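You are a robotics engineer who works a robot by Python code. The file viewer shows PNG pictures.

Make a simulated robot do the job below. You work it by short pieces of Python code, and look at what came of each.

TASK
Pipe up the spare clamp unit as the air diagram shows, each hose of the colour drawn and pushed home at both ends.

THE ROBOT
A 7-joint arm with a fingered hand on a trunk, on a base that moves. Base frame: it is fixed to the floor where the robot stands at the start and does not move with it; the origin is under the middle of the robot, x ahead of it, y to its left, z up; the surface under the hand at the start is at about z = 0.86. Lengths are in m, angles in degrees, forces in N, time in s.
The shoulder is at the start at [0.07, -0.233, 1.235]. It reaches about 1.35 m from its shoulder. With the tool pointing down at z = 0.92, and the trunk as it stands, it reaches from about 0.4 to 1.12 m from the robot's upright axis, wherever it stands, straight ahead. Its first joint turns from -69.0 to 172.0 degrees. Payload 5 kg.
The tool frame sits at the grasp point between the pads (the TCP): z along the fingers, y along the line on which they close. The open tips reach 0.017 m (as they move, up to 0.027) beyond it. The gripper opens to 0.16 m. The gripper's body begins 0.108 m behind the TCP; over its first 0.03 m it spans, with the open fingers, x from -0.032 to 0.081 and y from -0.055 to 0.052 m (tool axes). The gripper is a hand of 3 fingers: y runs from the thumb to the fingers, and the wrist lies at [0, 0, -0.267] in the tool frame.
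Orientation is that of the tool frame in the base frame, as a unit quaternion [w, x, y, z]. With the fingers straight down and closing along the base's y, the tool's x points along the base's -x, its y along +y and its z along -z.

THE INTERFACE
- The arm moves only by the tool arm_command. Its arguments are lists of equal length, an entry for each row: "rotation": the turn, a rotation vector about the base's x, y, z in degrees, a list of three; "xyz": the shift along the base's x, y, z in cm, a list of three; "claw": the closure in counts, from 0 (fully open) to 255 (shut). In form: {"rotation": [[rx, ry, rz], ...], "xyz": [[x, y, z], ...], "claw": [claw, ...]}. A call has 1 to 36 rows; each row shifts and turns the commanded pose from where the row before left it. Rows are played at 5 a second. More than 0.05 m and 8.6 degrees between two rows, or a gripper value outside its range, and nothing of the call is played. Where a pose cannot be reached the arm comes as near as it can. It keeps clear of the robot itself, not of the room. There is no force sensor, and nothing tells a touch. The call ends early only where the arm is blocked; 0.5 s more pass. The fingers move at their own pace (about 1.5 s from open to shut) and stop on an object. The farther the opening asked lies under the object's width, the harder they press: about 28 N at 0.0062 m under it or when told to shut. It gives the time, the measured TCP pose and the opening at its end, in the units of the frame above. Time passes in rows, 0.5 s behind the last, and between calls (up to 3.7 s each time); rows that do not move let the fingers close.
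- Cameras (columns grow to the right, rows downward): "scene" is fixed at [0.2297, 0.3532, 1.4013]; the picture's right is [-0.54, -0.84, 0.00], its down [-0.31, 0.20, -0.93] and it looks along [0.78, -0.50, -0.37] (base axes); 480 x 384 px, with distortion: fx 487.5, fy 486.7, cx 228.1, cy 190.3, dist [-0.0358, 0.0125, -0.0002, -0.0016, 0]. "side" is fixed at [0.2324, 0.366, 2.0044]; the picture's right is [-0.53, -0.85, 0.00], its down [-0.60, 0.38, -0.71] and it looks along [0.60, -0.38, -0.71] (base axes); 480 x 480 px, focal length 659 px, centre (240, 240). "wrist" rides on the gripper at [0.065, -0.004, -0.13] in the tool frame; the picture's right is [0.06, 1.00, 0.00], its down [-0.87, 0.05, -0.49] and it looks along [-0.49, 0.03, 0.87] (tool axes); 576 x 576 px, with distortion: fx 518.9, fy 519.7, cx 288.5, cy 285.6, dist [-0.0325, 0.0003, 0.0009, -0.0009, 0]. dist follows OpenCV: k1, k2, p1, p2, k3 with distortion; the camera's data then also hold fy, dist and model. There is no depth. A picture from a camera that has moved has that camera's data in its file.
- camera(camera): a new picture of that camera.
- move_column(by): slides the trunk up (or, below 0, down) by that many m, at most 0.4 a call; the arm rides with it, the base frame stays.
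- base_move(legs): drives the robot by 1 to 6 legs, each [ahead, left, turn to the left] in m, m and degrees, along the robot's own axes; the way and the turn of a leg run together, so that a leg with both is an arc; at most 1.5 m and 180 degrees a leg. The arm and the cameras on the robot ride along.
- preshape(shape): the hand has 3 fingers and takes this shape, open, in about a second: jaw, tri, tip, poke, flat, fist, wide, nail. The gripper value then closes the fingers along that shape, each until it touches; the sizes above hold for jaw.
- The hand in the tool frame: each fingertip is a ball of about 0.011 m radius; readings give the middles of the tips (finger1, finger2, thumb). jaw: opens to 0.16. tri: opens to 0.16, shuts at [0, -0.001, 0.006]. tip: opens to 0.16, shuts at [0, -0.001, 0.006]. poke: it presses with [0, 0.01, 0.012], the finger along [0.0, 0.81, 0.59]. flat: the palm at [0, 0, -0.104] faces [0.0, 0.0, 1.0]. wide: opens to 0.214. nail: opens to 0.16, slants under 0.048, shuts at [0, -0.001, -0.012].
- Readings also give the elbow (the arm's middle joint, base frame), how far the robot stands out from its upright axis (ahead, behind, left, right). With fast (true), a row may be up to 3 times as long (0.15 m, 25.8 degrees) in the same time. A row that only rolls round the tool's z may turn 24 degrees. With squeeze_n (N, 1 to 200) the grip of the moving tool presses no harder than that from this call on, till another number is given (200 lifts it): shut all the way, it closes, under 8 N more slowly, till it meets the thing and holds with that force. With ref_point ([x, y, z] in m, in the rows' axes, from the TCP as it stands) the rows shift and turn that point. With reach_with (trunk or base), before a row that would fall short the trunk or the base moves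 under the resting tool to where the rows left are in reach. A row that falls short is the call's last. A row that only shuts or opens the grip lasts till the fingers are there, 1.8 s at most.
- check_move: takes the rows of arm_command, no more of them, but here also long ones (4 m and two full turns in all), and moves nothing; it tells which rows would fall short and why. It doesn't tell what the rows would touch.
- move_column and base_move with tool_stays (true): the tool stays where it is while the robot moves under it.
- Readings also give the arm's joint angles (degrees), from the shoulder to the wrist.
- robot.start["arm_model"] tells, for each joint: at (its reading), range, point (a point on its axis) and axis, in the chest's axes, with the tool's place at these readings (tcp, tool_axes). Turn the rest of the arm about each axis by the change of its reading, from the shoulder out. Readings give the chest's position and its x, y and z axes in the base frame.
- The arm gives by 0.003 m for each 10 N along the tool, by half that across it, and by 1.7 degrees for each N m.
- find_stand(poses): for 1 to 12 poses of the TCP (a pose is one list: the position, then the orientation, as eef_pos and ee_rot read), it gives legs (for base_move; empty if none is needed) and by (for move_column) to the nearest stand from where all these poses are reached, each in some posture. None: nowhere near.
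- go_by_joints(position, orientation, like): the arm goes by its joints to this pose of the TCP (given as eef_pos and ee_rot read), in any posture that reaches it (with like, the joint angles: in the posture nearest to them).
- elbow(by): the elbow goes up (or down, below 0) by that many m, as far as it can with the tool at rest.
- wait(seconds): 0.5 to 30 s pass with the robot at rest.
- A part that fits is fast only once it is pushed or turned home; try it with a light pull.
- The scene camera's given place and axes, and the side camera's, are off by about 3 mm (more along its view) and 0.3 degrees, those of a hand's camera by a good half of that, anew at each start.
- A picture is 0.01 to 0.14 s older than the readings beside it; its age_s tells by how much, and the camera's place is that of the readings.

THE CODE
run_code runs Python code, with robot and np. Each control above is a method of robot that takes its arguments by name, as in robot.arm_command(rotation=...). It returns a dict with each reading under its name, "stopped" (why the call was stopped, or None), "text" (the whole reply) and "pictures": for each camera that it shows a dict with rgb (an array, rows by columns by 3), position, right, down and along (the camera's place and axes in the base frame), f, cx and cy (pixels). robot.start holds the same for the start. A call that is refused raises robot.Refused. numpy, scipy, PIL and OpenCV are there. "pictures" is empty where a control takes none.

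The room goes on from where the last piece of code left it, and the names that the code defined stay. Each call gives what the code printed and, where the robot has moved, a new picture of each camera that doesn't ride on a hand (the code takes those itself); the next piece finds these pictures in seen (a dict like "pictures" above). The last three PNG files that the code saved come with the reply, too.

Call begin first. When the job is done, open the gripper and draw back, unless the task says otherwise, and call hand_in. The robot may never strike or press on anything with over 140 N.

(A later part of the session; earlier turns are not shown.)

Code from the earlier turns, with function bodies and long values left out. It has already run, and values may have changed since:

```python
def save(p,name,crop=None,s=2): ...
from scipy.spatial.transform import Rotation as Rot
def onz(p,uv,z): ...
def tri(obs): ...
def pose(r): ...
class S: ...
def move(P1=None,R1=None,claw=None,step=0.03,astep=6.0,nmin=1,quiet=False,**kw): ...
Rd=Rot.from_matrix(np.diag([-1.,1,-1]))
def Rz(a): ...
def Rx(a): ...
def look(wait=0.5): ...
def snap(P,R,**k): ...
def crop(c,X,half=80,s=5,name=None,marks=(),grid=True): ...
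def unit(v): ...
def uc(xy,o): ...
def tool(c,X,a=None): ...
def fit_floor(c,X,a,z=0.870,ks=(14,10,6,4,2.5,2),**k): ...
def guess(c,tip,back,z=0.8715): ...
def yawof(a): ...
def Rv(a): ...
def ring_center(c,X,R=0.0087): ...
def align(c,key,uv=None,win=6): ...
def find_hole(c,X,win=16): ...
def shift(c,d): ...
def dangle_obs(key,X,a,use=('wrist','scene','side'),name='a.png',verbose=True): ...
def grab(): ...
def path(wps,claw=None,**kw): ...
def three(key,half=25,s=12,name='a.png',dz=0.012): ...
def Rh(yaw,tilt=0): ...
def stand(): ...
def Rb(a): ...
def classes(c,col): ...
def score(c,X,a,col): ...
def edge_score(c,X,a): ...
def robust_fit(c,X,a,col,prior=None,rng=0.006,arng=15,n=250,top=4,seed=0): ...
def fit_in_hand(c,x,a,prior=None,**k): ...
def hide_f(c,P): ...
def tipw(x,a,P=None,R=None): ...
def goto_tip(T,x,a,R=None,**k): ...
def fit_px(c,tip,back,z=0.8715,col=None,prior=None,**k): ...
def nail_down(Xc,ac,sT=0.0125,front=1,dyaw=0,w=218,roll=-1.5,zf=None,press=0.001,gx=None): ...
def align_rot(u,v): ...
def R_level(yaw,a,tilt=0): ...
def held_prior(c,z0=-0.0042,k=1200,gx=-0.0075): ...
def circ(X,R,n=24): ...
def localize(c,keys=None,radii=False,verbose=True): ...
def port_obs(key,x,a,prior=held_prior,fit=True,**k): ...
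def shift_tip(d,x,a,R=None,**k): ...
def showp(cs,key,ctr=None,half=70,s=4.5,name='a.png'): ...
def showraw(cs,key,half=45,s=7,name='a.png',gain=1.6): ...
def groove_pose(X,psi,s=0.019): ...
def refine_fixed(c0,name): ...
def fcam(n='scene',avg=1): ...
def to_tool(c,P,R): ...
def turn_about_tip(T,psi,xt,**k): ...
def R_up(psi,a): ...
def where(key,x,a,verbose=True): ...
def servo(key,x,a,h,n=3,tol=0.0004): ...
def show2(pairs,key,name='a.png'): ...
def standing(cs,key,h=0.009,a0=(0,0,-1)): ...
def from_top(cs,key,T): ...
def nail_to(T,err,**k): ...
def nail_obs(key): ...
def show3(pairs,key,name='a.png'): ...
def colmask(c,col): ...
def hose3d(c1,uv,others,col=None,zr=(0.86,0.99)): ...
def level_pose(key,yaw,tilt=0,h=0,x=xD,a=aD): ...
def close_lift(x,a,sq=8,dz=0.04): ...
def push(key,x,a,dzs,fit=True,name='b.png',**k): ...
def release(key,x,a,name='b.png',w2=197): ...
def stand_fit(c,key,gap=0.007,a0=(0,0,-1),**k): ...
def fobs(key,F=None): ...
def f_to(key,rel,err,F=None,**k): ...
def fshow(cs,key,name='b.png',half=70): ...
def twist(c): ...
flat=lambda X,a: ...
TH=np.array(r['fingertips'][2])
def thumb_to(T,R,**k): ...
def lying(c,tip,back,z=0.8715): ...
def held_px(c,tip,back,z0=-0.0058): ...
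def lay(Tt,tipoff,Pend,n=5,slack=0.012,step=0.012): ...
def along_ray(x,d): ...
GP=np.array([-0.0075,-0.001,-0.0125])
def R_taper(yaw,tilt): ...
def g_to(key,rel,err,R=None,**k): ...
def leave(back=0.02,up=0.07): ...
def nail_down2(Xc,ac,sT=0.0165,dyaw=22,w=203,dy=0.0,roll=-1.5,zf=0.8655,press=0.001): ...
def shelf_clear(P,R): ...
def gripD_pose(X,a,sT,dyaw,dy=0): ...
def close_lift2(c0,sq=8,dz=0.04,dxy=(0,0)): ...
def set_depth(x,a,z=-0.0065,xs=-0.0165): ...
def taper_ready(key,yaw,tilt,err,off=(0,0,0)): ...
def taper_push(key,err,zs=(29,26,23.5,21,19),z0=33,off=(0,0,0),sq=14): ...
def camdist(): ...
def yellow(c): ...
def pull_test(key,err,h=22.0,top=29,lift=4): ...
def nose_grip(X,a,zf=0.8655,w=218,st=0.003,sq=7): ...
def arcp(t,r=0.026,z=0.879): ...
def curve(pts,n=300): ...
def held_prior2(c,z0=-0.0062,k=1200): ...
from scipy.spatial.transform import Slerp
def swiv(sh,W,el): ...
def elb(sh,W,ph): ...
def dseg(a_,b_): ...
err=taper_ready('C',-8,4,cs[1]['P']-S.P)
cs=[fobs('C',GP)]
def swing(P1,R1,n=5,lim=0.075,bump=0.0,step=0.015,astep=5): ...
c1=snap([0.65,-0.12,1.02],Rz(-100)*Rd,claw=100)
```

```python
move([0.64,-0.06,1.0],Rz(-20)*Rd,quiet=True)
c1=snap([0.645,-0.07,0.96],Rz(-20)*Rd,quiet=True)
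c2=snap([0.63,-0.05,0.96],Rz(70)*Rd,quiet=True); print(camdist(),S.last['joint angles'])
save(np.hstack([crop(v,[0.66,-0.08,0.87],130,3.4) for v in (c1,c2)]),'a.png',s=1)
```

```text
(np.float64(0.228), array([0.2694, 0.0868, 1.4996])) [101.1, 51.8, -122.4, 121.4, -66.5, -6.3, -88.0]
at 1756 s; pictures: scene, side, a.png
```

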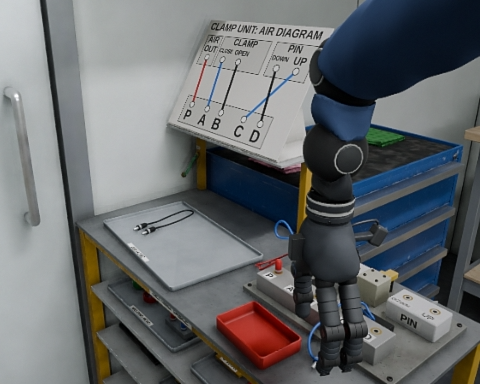

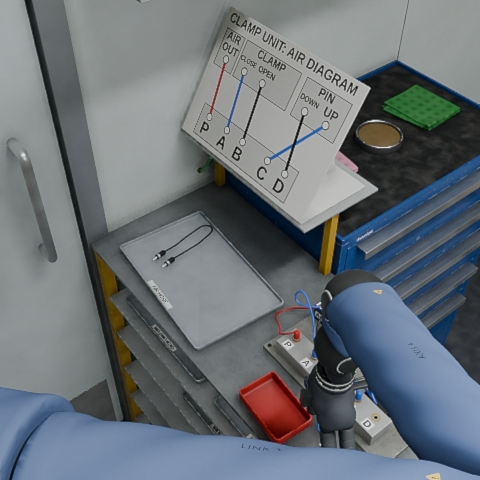

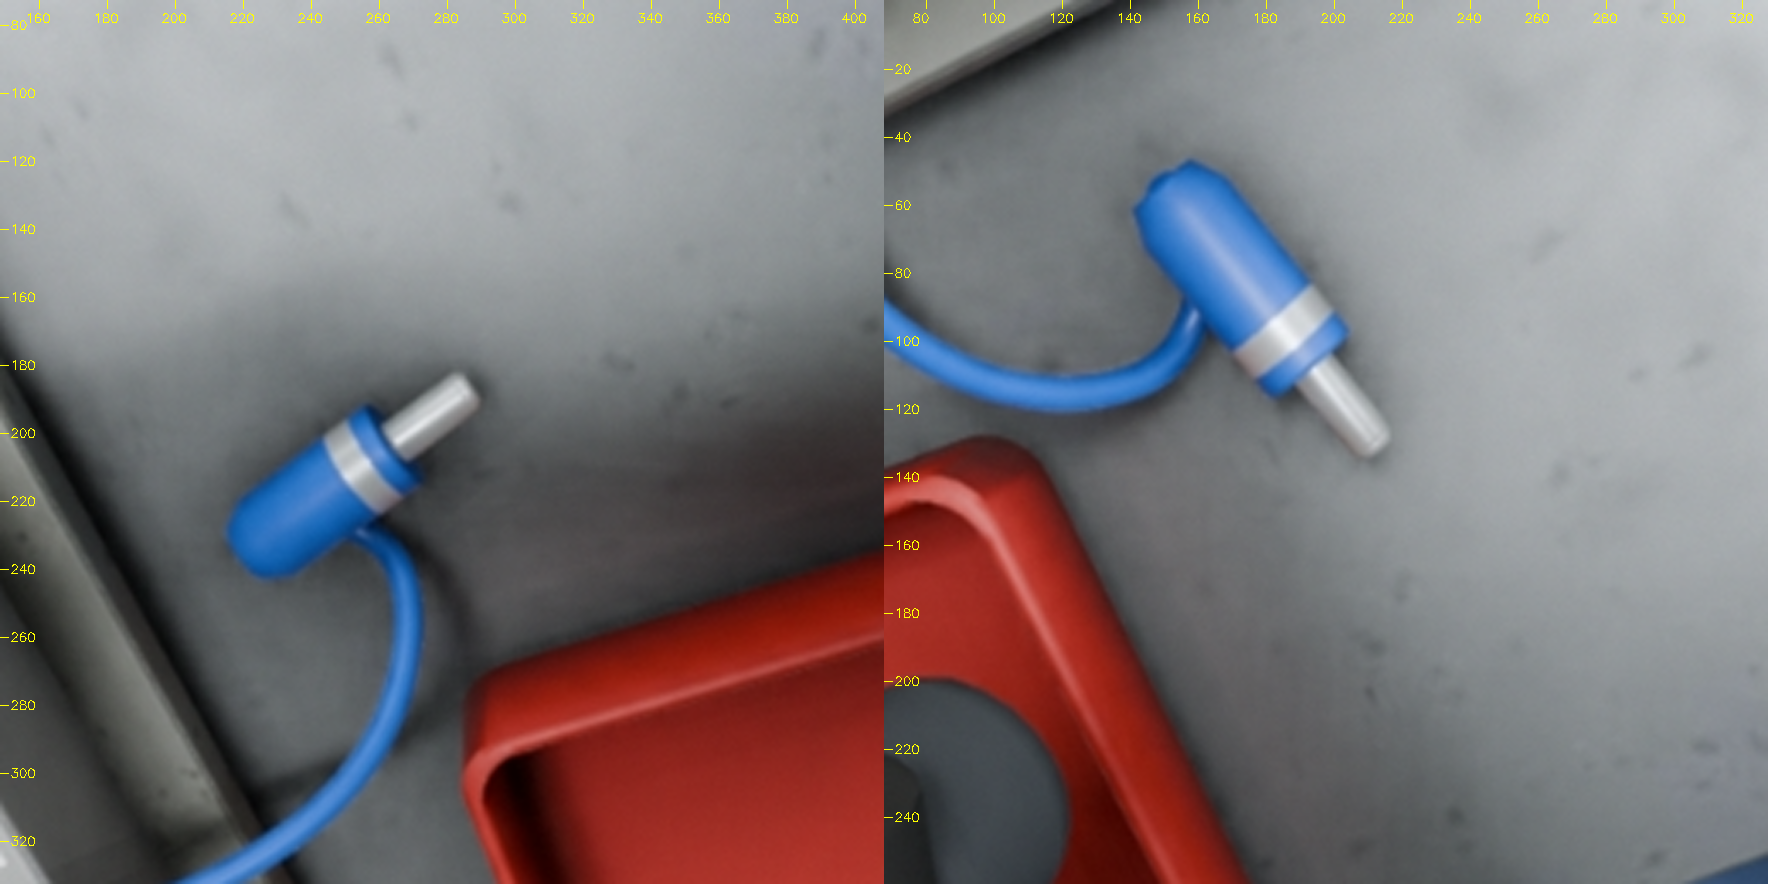

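```python
X,a=lying(c2,(211,131),(151,54),z=0.8665); X1,a1=lying(c1,(286,187),(222,236),z=0.8665); print(X,X1)
n=np.array([-a[1],a[0],0]); Bk=X-0.026*a
print('tray corner',tri([(c1,(290,297)),(c2,(90,143))]))
for uv in [(255,229),(268,245),(268,270),(258,297),(235,318)]:
    H,s=hose3d(c1,uv,[c2],zr=(0.86,0.92)); print(H,round(s,2),np.round([(H-Bk)@a*1e3,(H-Bk)@n*1e3]))
print('plate edge',onz(c1,(170,200),0.869),onz(c1,(230,320),0.869))
robot.preshape(shape='jaw'); S.claw=0
R=Rz(75)*Rd*Rx(-10)
T0=Bk+0.003*a-0.0195*n; T0[2]=0.8745; print(T0)
thumb_to(T0+[0,0,0.06],R,quiet=True); thumb_to(T0+[0,0,0.025],R,step=0.01)
c=look(); P_,R_=pose(S.last); print(P_+R_.apply(c['tips'][2]))
save(np.hstack([crop(fcam('scene'),T0,50,8,marks=[T0,T0+[0,0,0.025]]),crop(c,(200,280),200,2)]),'a.png',s=1)
```

```text
plug [ 0.6604 -0.0865  0.8666] [-0.3349  0.9408 -0.0528] yaw 109.6 score 5.24
plug [ 0.6591 -0.0867  0.8665] [-0.3344  0.941  -0.0525] yaw 109.6 score 5.53
[ 0.6606 -0.0864  0.8665] [ 0.6593 -0.0868  0.8665]
tray corner (array([ 0.7022, -0.0877,  0.8807]), [[0.4, 0.6], [0.6, -0.6]])
[ 0.6704 -0.0955  0.864 ] 0.99 [14. -6.]
[ 0.6786 -0.0918  0.8685] 0.98 [ 15. -15.]
[ 0.685  -0.0936  0.881 ] 0.98 [ 11. -21.]
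[ 0.6887 -0.0994  0.895 ] 0.98 [  4. -22.]
[ 0.6821 -0.1047  0.92  ] 0.98 [  2. -14.]
plate edge [ 0.6447 -0.1267  0.869 ] [ 0.7127 -0.1228  0.869 ]
[ 0.6867 -0.1016  0.8745]
 t 1759.3 P [ 0.6006 -0.0813  0.9206] err mm [ 1.7 -2.9  0.4] rot err [-0.1  0.2 -0. ] w 0.1595 stop None q [100.4, 45.0, -126.0, 114.2, -71.2, -5.5, -93.1]
[ 0.6865 -0.1044  0.8996]
at 1760 s; pictures: scene, side, a.png
```

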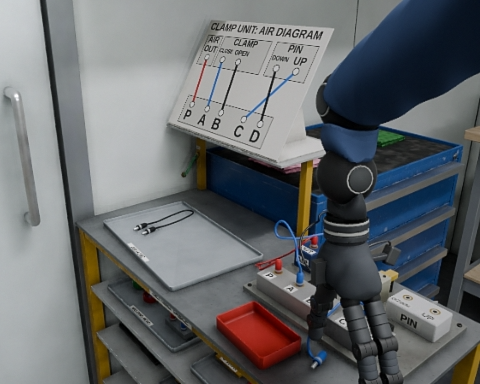

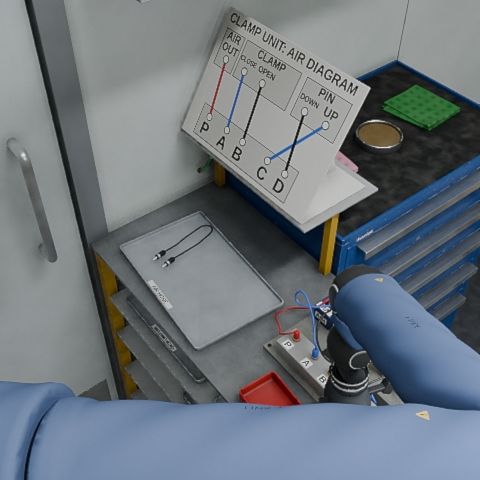

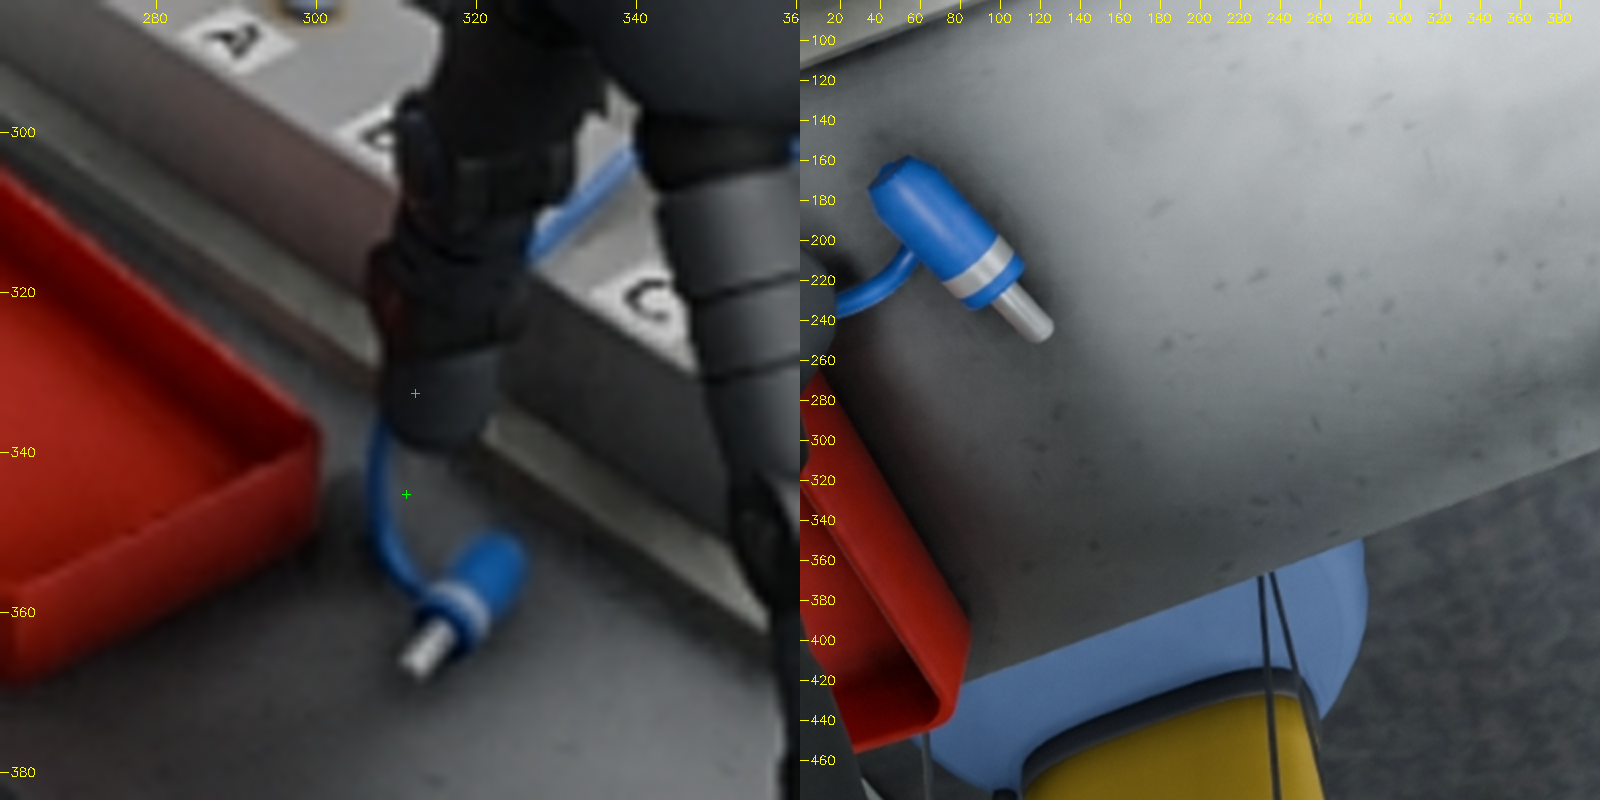

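```python
move(S.P+[0,0,0.12],step=0.02,quiet=True)
S.col='black'
path([([0.8,-0.03,1.08],Rz(20)*Rd,0.03),([1.05,-0.04,1.05],Rz(-40)*Rd,0.03)])
c1=snap([1.215,-0.06,0.95],Rz(-75)*Rd)
crop(c1,(288,200),200,2.5,name='a.png');
```

```text
t 1766.7 P [ 1.0509 -0.0442  1.0492] err mm [ 0.9 -4.2 -0.8] rot err [ 0.2 -0.2 -0.1] w 0.1595 stop None q [102.8, 9.9, -108.4, 108.2, -70.8, 6.9, 53.0]
 t 1768.8 P [ 1.2132 -0.0612  0.949 ] err mm [-1.8 -1.2 -1. ] rot err [-0.  -0.3 -0.1] w 0.1595 stop None q [92.1, -6.6, -108.3, 84.8, -71.6, 3.3, 82.1]
at 1769 s; pictures: scene, side, a.png
```

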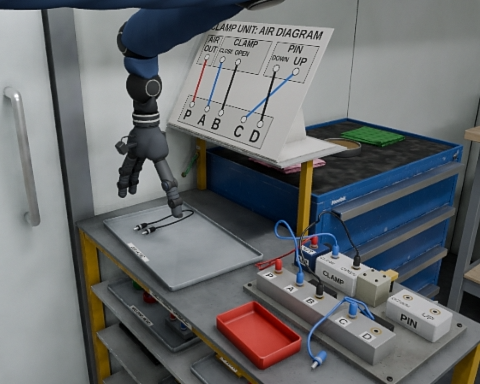

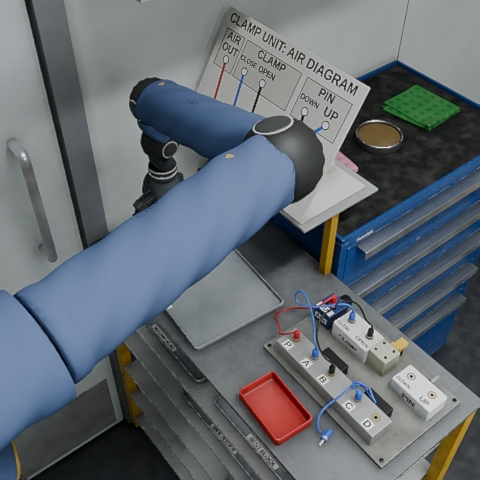

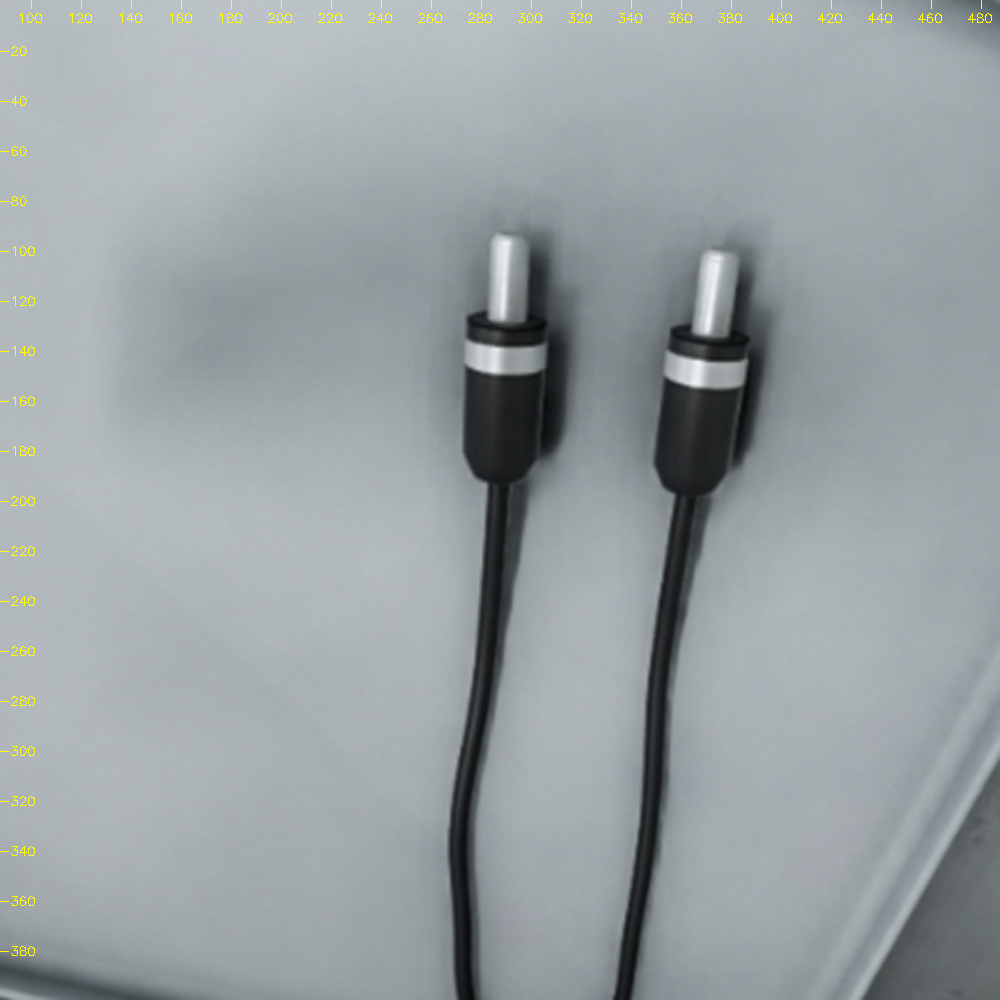

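```python
Xa,aa=lying(c1,(291,94),(287,192)); Xb,ab=lying(c1,(376,100),(362,197))
M=(Xa+Xb)/2-0.011*aa; n=np.array([-aa[1],aa[0],0]); print(M,n)
R=Rz(yawof(aa)-5)*Rd*Rx(-10); T0=M.copy(); T0[2]=0.8795
print(shelf_clear(T0-R.apply(TH),R),shelf_clear(T0+0.07*n-R.apply(TH),R))
move([1.16,-0.05,0.99],Rz(15)*Rd,quiet=True)
thumb_to(T0+[0,0,0.05],R,quiet=True); thumb_to(T0+[0,0,0.015],R,step=0.012)
P_,R_=pose(S.last); Tm=P_+R_.apply(S.last['fingertips'][2]); print(Tm-T0)
corr=np.clip((T0-Tm)*[1,1,0]*0.6,-0.002,0.002); T0=T0+corr
thumb_to(T0+[0,0,0.015],R,quiet=True); thumb_to(T0,R,step=0.005,quiet=True)
d=unit(n+0.0*aa)
thumb_to(T0+0.068*d,R,step=0.007,quiet=True)
thumb_to(T0+0.063*d+[0,0,0.045],R,step=0.012,quiet=True)
robot.preshape(shape='nail'); S.claw=0
c1=snap([1.155,-0.045,0.95],Rz(115)*Rd); print(shelf_clear(S.P,S.R))
crop(c1,(288,240),240,2,name='a.png');
```

```text
plug [ 1.2089 -0.0424  0.8714] [-0.262   0.9649 -0.0165] yaw 105.2 score 4.97
plug [ 1.2402 -0.0343  0.8714] [-0.2424  0.9701 -0.016 ] yaw 104.0 score 4.97
[ 1.2275 -0.049   0.8715] [-0.9651 -0.262   0.    ]
0.074 0.062
 t 1777.9 P [ 1.1374 -0.0671  0.9147] err mm [-0.8 -1.7 -0.5] rot err [ 0.2  0.3 -0.4] w 0.1595 stop None q [100.2, -11.2, -124.9, 87.6, -64.0, 12.2, -87.2]
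[-0.0023 -0.0032  0.0143]
 t 1785.1 P [ 1.1532 -0.0482  0.949 ] err mm [-1.8 -3.2 -1. ] rot err [-0.4  0.4 -0.1] w 0.1601 stop None q [101.7, -4.8, -120.2, 95.4, -58.5, 8.3, -100.2]
0.09
at 1786 s; pictures: scene, side, a.png
```

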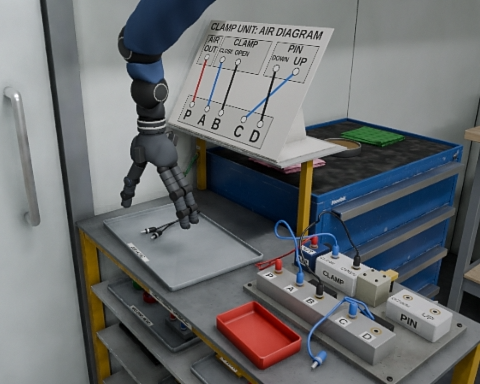

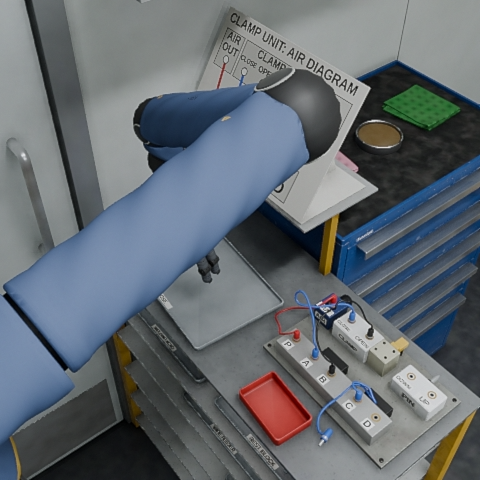

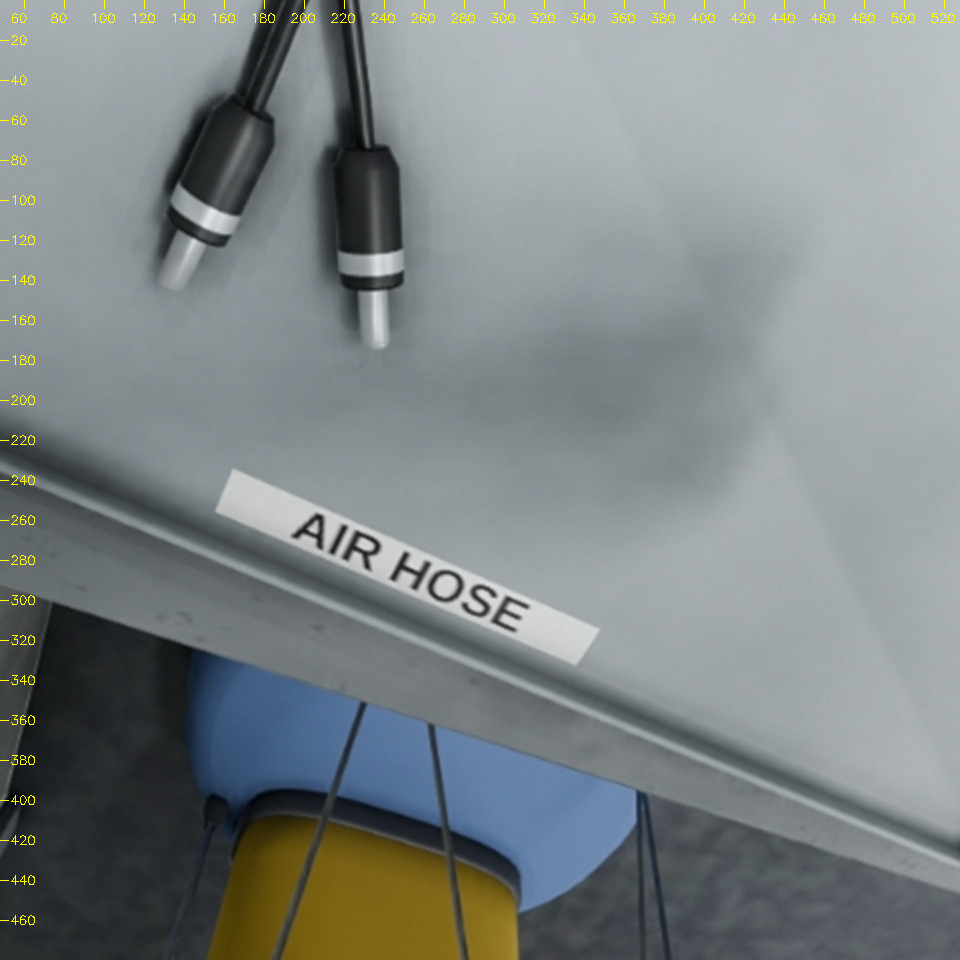

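```python
c2=snap([1.195,-0.10,0.97],Rz(20)*Rd,quiet=True)
c3=snap([1.195,-0.10,0.97],Rz(-75)*Rd,quiet=True)
save(np.hstack([crop(v,(288,240),220,2) for v in (c2,c3)]),'a.png',s=1)
```

```text
at 1794 s; pictures: scene, side, a.png
```

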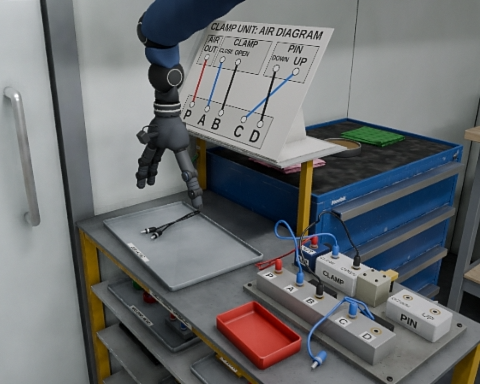

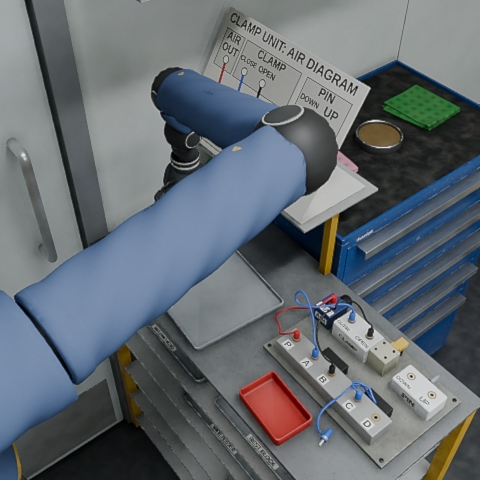

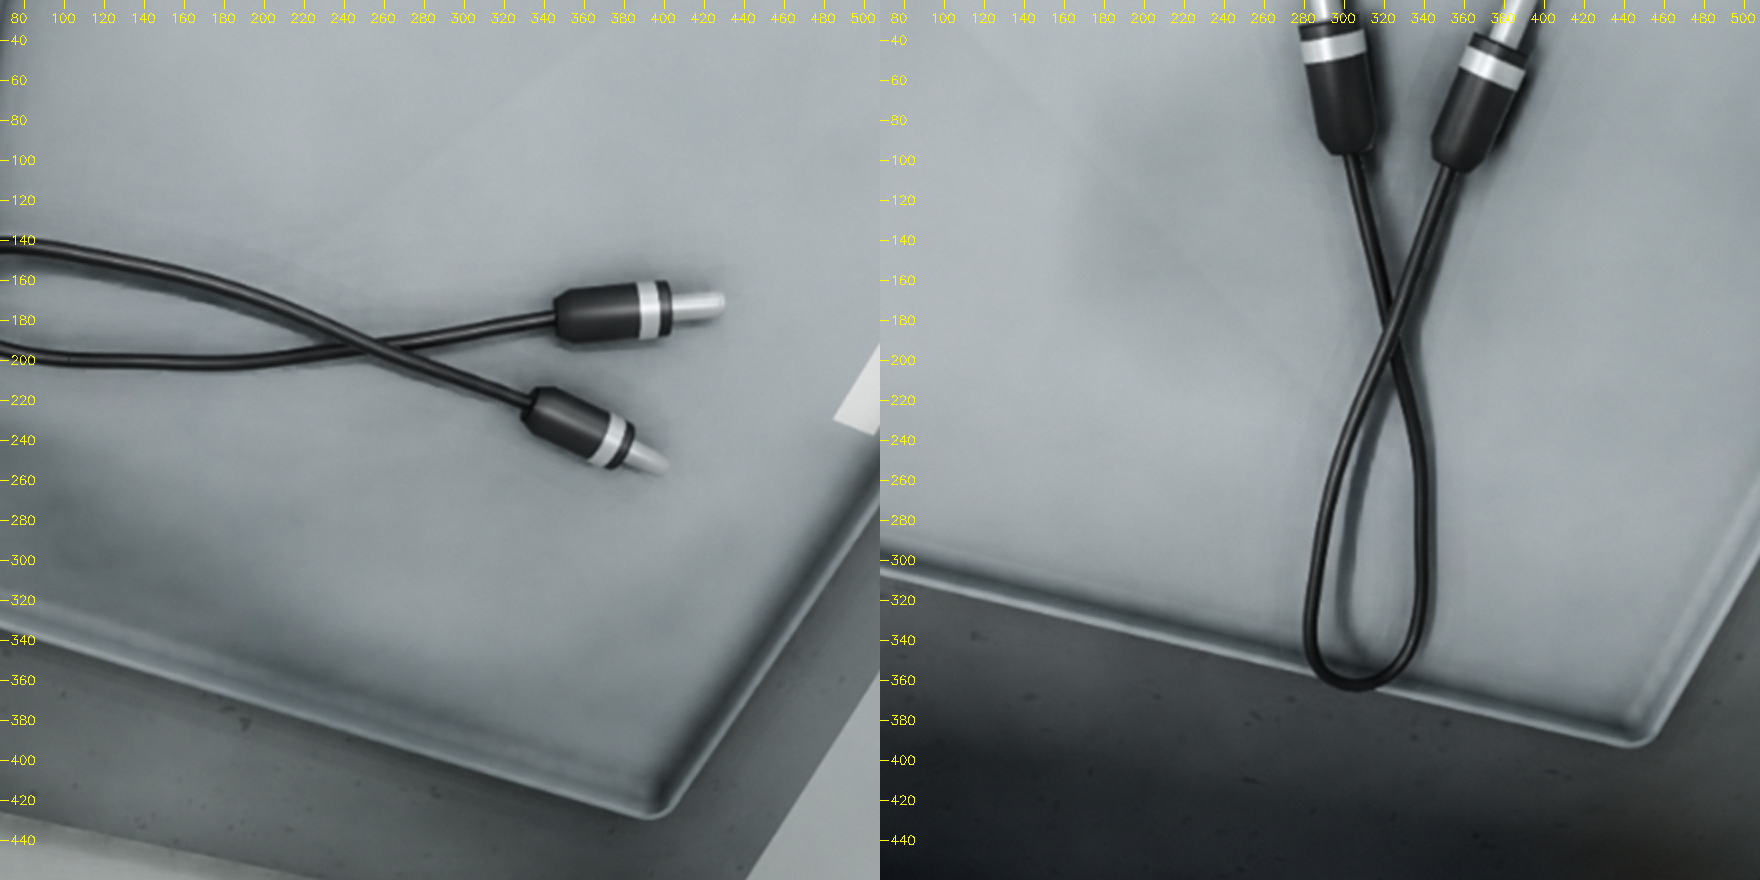

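```python
Xa,aa=lying(c2,(430,170),(346,179)); Xb,ab=lying(c2,(401,253),(331,222))
M=(Xa+Xb)/2-0.006*unit(aa+ab); nb=np.array([ab[1],-ab[0],0]); print(M,nb,np.linalg.norm(Xa-Xb))
robot.preshape(shape='jaw'); S.claw=0
R=Rz(92)*Rd*Rx(-10); T0=M.copy()+[0.0005,0.001,0]; T0[2]=0.8795
print(shelf_clear(T0-R.apply(TH),R))
move([1.15,-0.06,0.99],Rz(10)*Rd,quiet=True)
thumb_to(T0+[0,0,0.05],R,quiet=True); thumb_to(T0+[0,0,0.015],R,step=0.012,quiet=True)
P_,R_=pose(S.last); Tm=P_+R_.apply(S.last['fingertips'][2]); print(Tm-T0)
corr=np.clip((T0-Tm)*[1,1,0]*0.6,-0.002,0.002); T0=T0+corr
thumb_to(T0+[0,0,0.015],R,quiet=True); thumb_to(T0,R,step=0.005,quiet=True)
ims=[crop(fcam('scene'),[1.21,-0.09,0.87],45,7)]
d=unit(nb-0.25*ab)
for s_ in (0.025,0.05):
    thumb_to(T0+s_*d,R,step=0.006,quiet=True); ims.append(crop(fcam('scene'),[1.21,-0.09,0.87],45,7))
save(np.hstack(ims),'a.png',s=1)
```

```text
plug [ 1.1793 -0.0513  0.8715] [-0.4705  0.8823 -0.0143] yaw 118.1 score 4.72
plug [ 1.2143 -0.0447  0.8716] [ 0.0799  0.9957 -0.0461] yaw 85.4 score 4.63
[ 1.1981 -0.0537  0.8715] [ 0.9968 -0.08    0.    ] 0.035880303225626665
0.082
[-0.0035 -0.0009  0.015 ]
at 1807 s; pictures: scene, side, a.png
```

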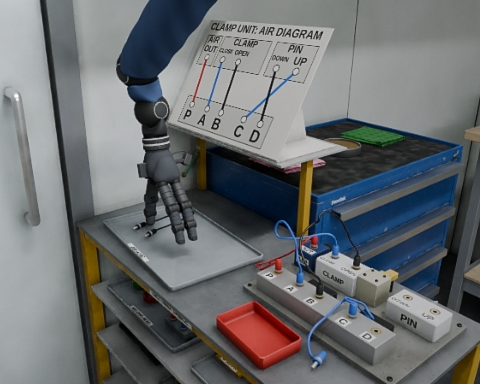

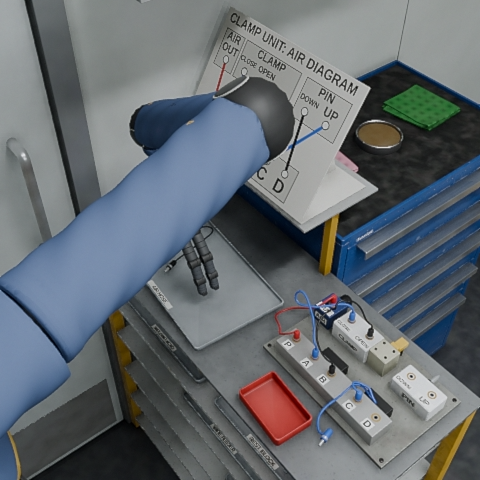

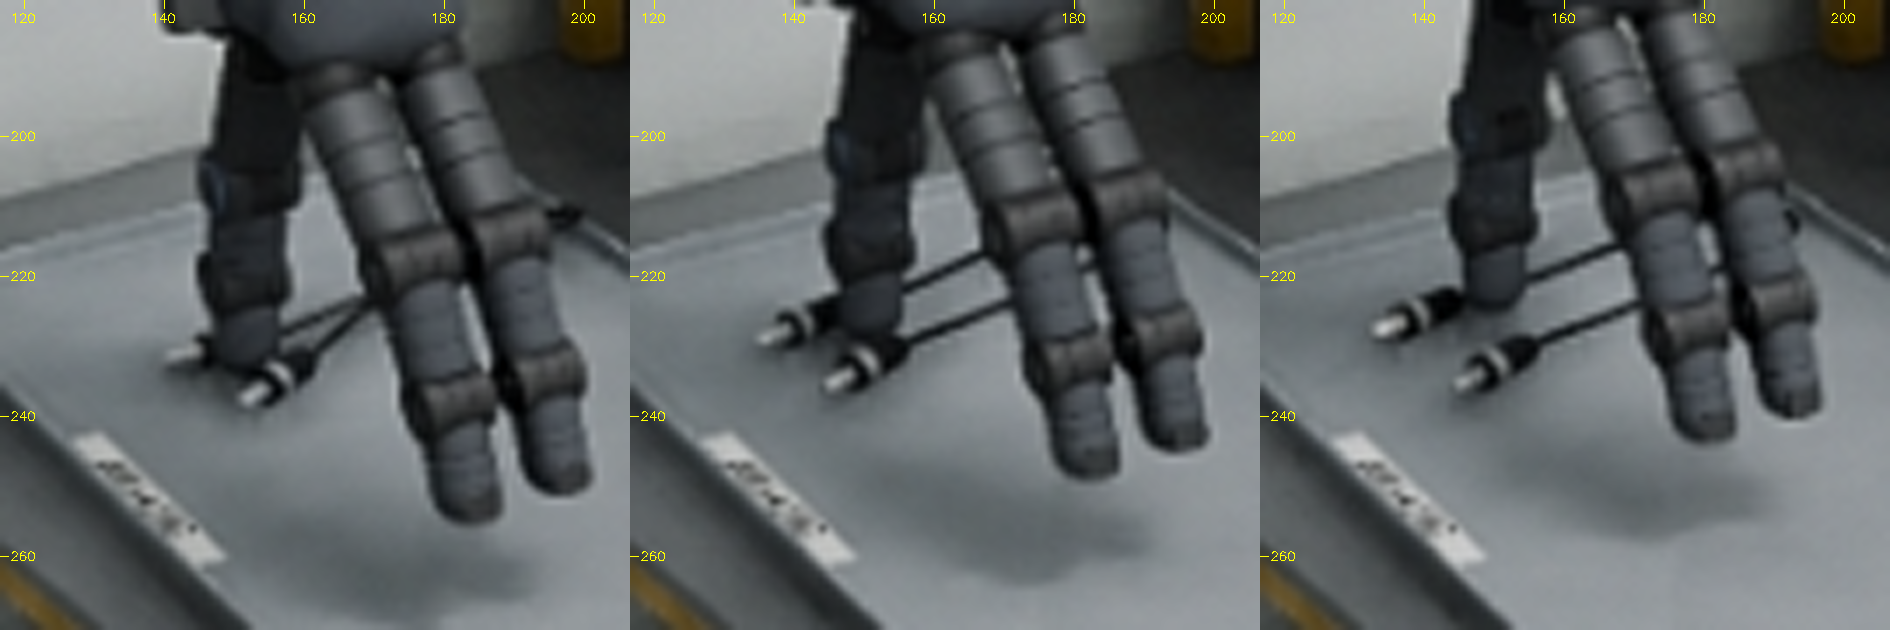

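```python
thumb_to(T0+0.045*d+[0,0,0.002],R,step=0.004,quiet=True)
thumb_to(T0+0.043*d+[0,0,0.05],R,step=0.012,quiet=True)
robot.preshape(shape='nail'); S.claw=0
c1=snap([1.215,-0.07,0.96],Rz(100)*Rd); print(shelf_clear(S.P,S.R))
crop(c1,(288,240),240,2,name='a.png');
```

```text
t 1811.1 P [ 1.2138 -0.0697  0.9601] err mm [-1.2  0.3  0.1] rot err [-0.1  0.6 -0. ] w 0.1601 stop None q [100.7, -9.9, -118.4, 85.9, -61.0, 12.3, -88.3]
0.06
at 1812 s; pictures: scene, side, a.png
```

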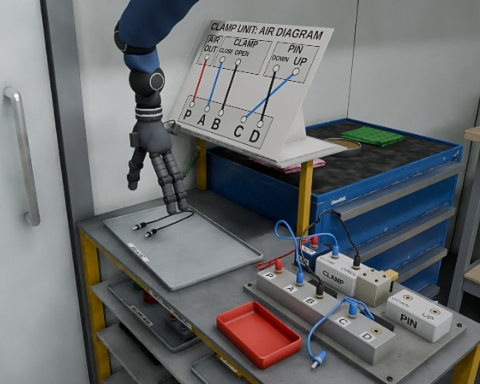

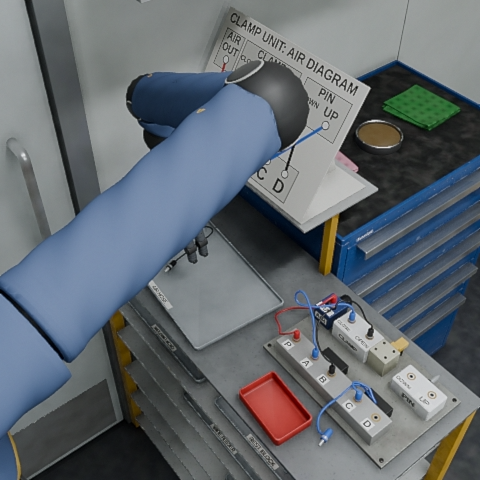

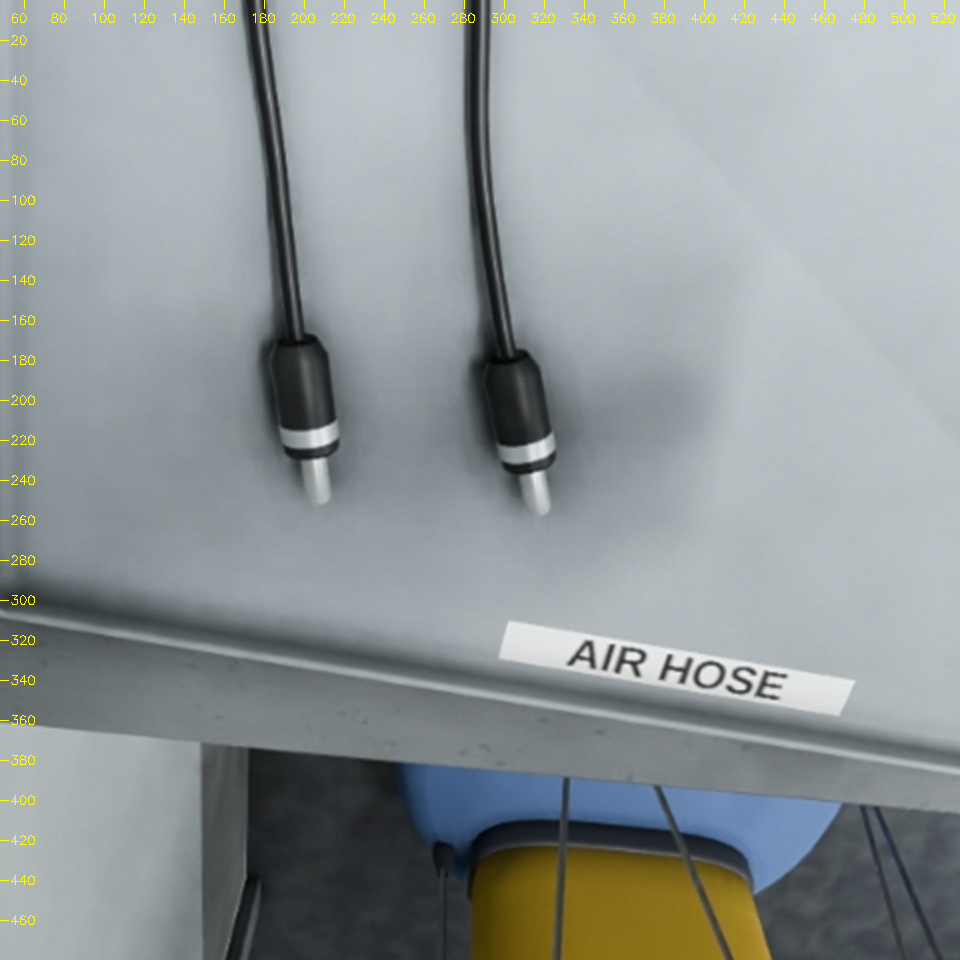

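```python
Xa,aa=lying(c1,(318,255),(302,177)); Xb,ab=lying(c1,(208,249),(195,168)); n=np.array([-aa[1],aa[0],0]); print((Xb-Xa)@n,(Xb-Xa)@aa)
robot.preshape(shape='jaw'); S.claw=0
R=Rz(95)*Rd*Rx(-10); T0=Xa-0.032*aa-0.021*n+[0.0015,0.001,0]; T0[2]=0.879
print(shelf_clear(T0-R.apply(TH),R))
thumb_to(T0+[0,0,0.05],R,quiet=True); thumb_to(T0,R,step=0.008,quiet=True)
d=unit(n-0.1*aa)
thumb_to(T0+0.045*d,R,step=0.006,quiet=True); im=crop(fcam('scene'),[1.21,-0.09,0.87],45,7)
thumb_to(T0+0.036*d+[0,0,0.002],R,step=0.004,quiet=True)
thumb_to(T0+0.036*d+[0,0,0.05],R,step=0.012,quiet=True)
robot.preshape(shape='nail'); S.claw=0
c1=snap([1.2,-0.075,0.96],Rz(100)*Rd); print(shelf_clear(S.P,S.R))
crop(c1,(288,240),240,2,name='a.png');
```

```text
plug [ 1.1968 -0.0441  0.8715] [-0.4111  0.9111 -0.0299] yaw 114.3 score 4.86
plug [ 1.2457 -0.036   0.8715] [-0.2673  0.9633 -0.0257] yaw 105.5 score 4.79
-0.047981081154379816 -0.01277822988691718
0.067
 t 1821.9 P [ 1.1984 -0.0754  0.9626] err mm [-1.6 -0.4  2.6] rot err [-0.1  0.1 -0.3] w 0.1601 stop None q [100.9, -8.2, -118.6, 87.3, -60.5, 11.9, -88.6]
0.056
at 1822 s; pictures: scene, side, a.png
```

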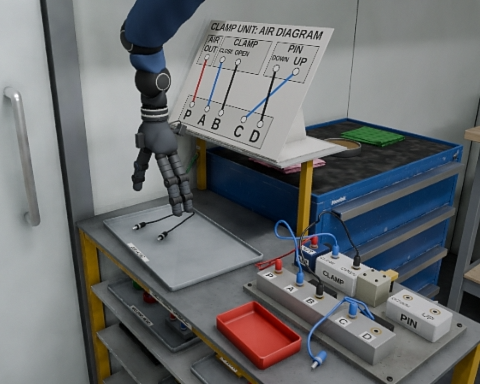

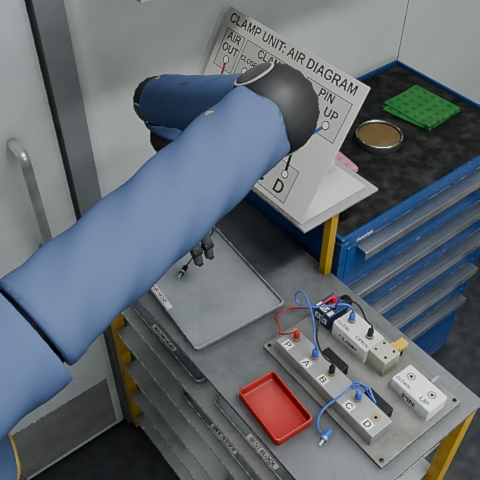

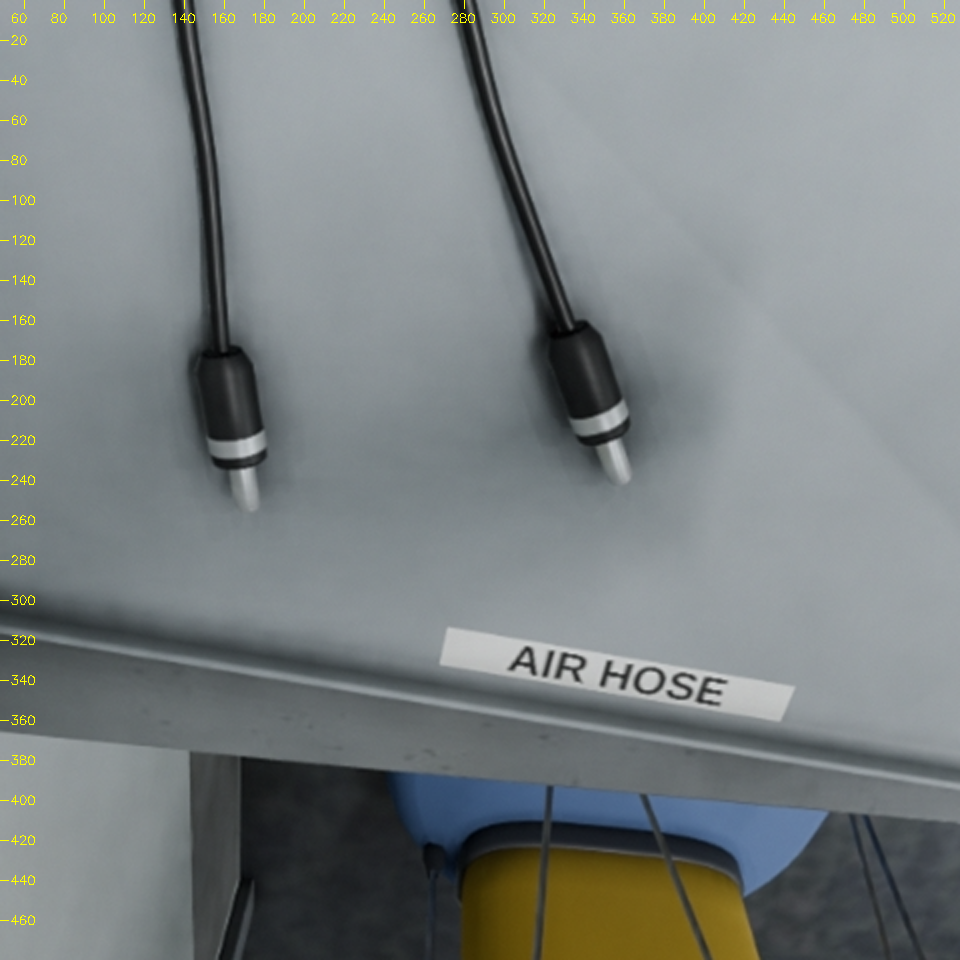

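```python
X,a=lying(c1,(359,239),(332,163))
print(onz(c1,(250,340),0.874),onz(c1,(450,370),0.874))
Gp,Rp=gripD_pose(X,a,0.016,12); print(Gp,shelf_clear(Gp,Rp))
c0,x,a0=nail_down2(X,a,sT=0.016,dyaw=12,w=208)
```

```text
plug [ 1.1671 -0.06    0.8715] [-0.5555  0.8309 -0.0313] yaw 123.8 score 4.89
[1.1983 0.0157 0.874 ] [1.0909 0.0105 0.874 ]
[ 1.1806 -0.0791  0.8715] 0.064
plug world [ 1.1686 -0.0612  0.8725] [-0.5715  0.8172 -0.0741] tool [-0.0208 -0.0059  0.0125] [-0.9804 -0.1844  0.0692] score 4.35
corr [ 0.0031 -0.0002  0.    ]
 t 1831.6 P [ 1.1827 -0.0794  0.8657] err mm [-1.  -0.   1.2] rot err [-0.2  0.2 -0.5] w 0.0298 stop None q [95.3, -9.5, -123.9, 84.2, -57.3, 7.3, -125.5]
plug world [ 1.1691 -0.0621  0.8742] [-0.5776  0.8105 -0.0978] tool [-0.0222 -0.0032 -0.0089] [-0.98   -0.1758  0.0928] score 4.55
[ 0.0152  0.0256 -0.0109 -0.0151  0.0257 -0.0111 -0.0001 -0.0275 -0.0133]
at 1832 s; pictures: scene, side, b.png
```

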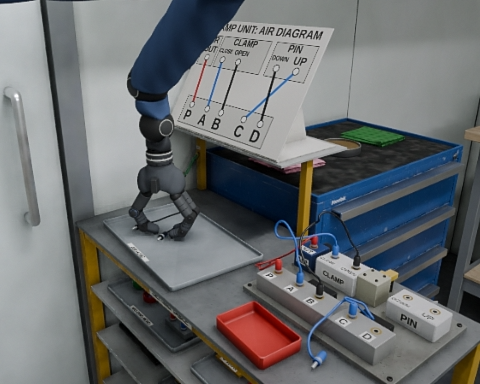

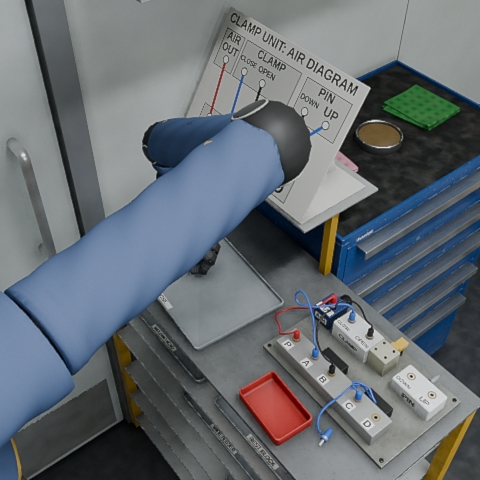

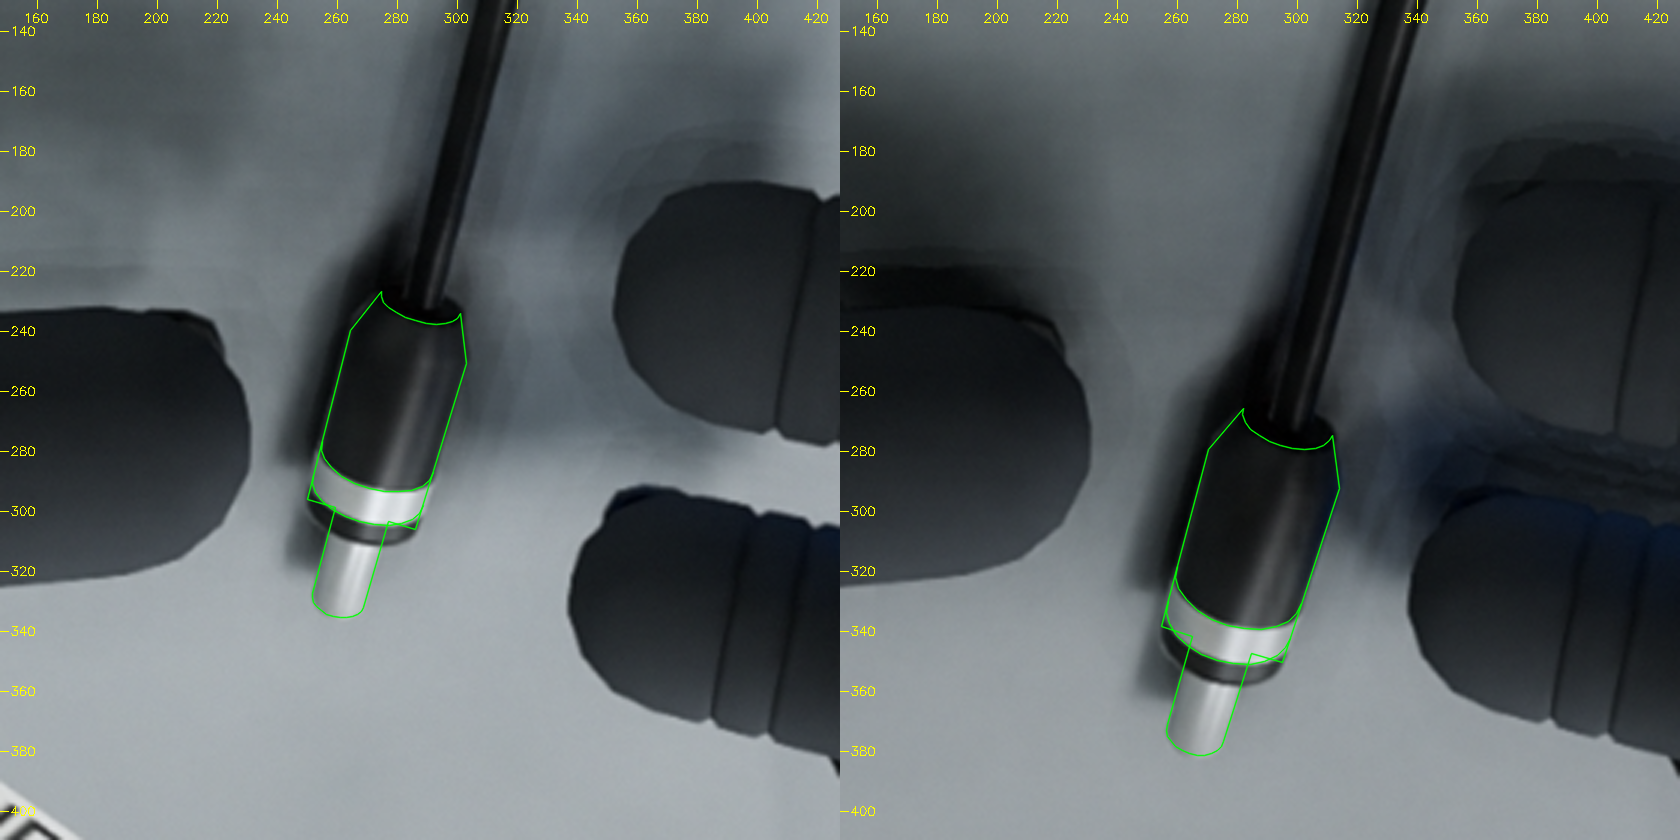

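```python
x,a=close_lift2(c0,dxy=(0.003,-0.005))
```

```text
tips [ 0.015   0.0056 -0.0119 -0.0157  0.012  -0.0128  0.0007 -0.0142 -0.0134] 0.0001
tips [ 0.0153  0.0051 -0.0112 -0.0146  0.0127 -0.0105  0.0007 -0.0142 -0.0134] 0.0
plug world [ 1.1707 -0.0647  0.9099] [-0.485   0.8673 -0.1119] tool [-0.0249 -0.0048 -0.0041] [-0.9539 -0.2816  0.1041] score 3.56
plug world [ 1.1686 -0.0659  0.9093] [-0.6628  0.7352 -0.1423] tool [-0.0254 -0.0025 -0.0034] [-0.988  -0.0636  0.1408] score 3.94
plug world [ 1.1685 -0.0664  0.91  ] [-0.6904  0.7142 -0.1157] tool [-0.0252 -0.002  -0.0041] [-0.9929 -0.0285  0.1152] score 4.17
plug world [ 1.171  -0.0644  0.9096] [-0.4558  0.8805 -0.1306] tool [-0.0248 -0.0052 -0.0038] [-0.9423 -0.3119  0.1219] score 3.47
at 1839 s; pictures: scene, side, b.png
```

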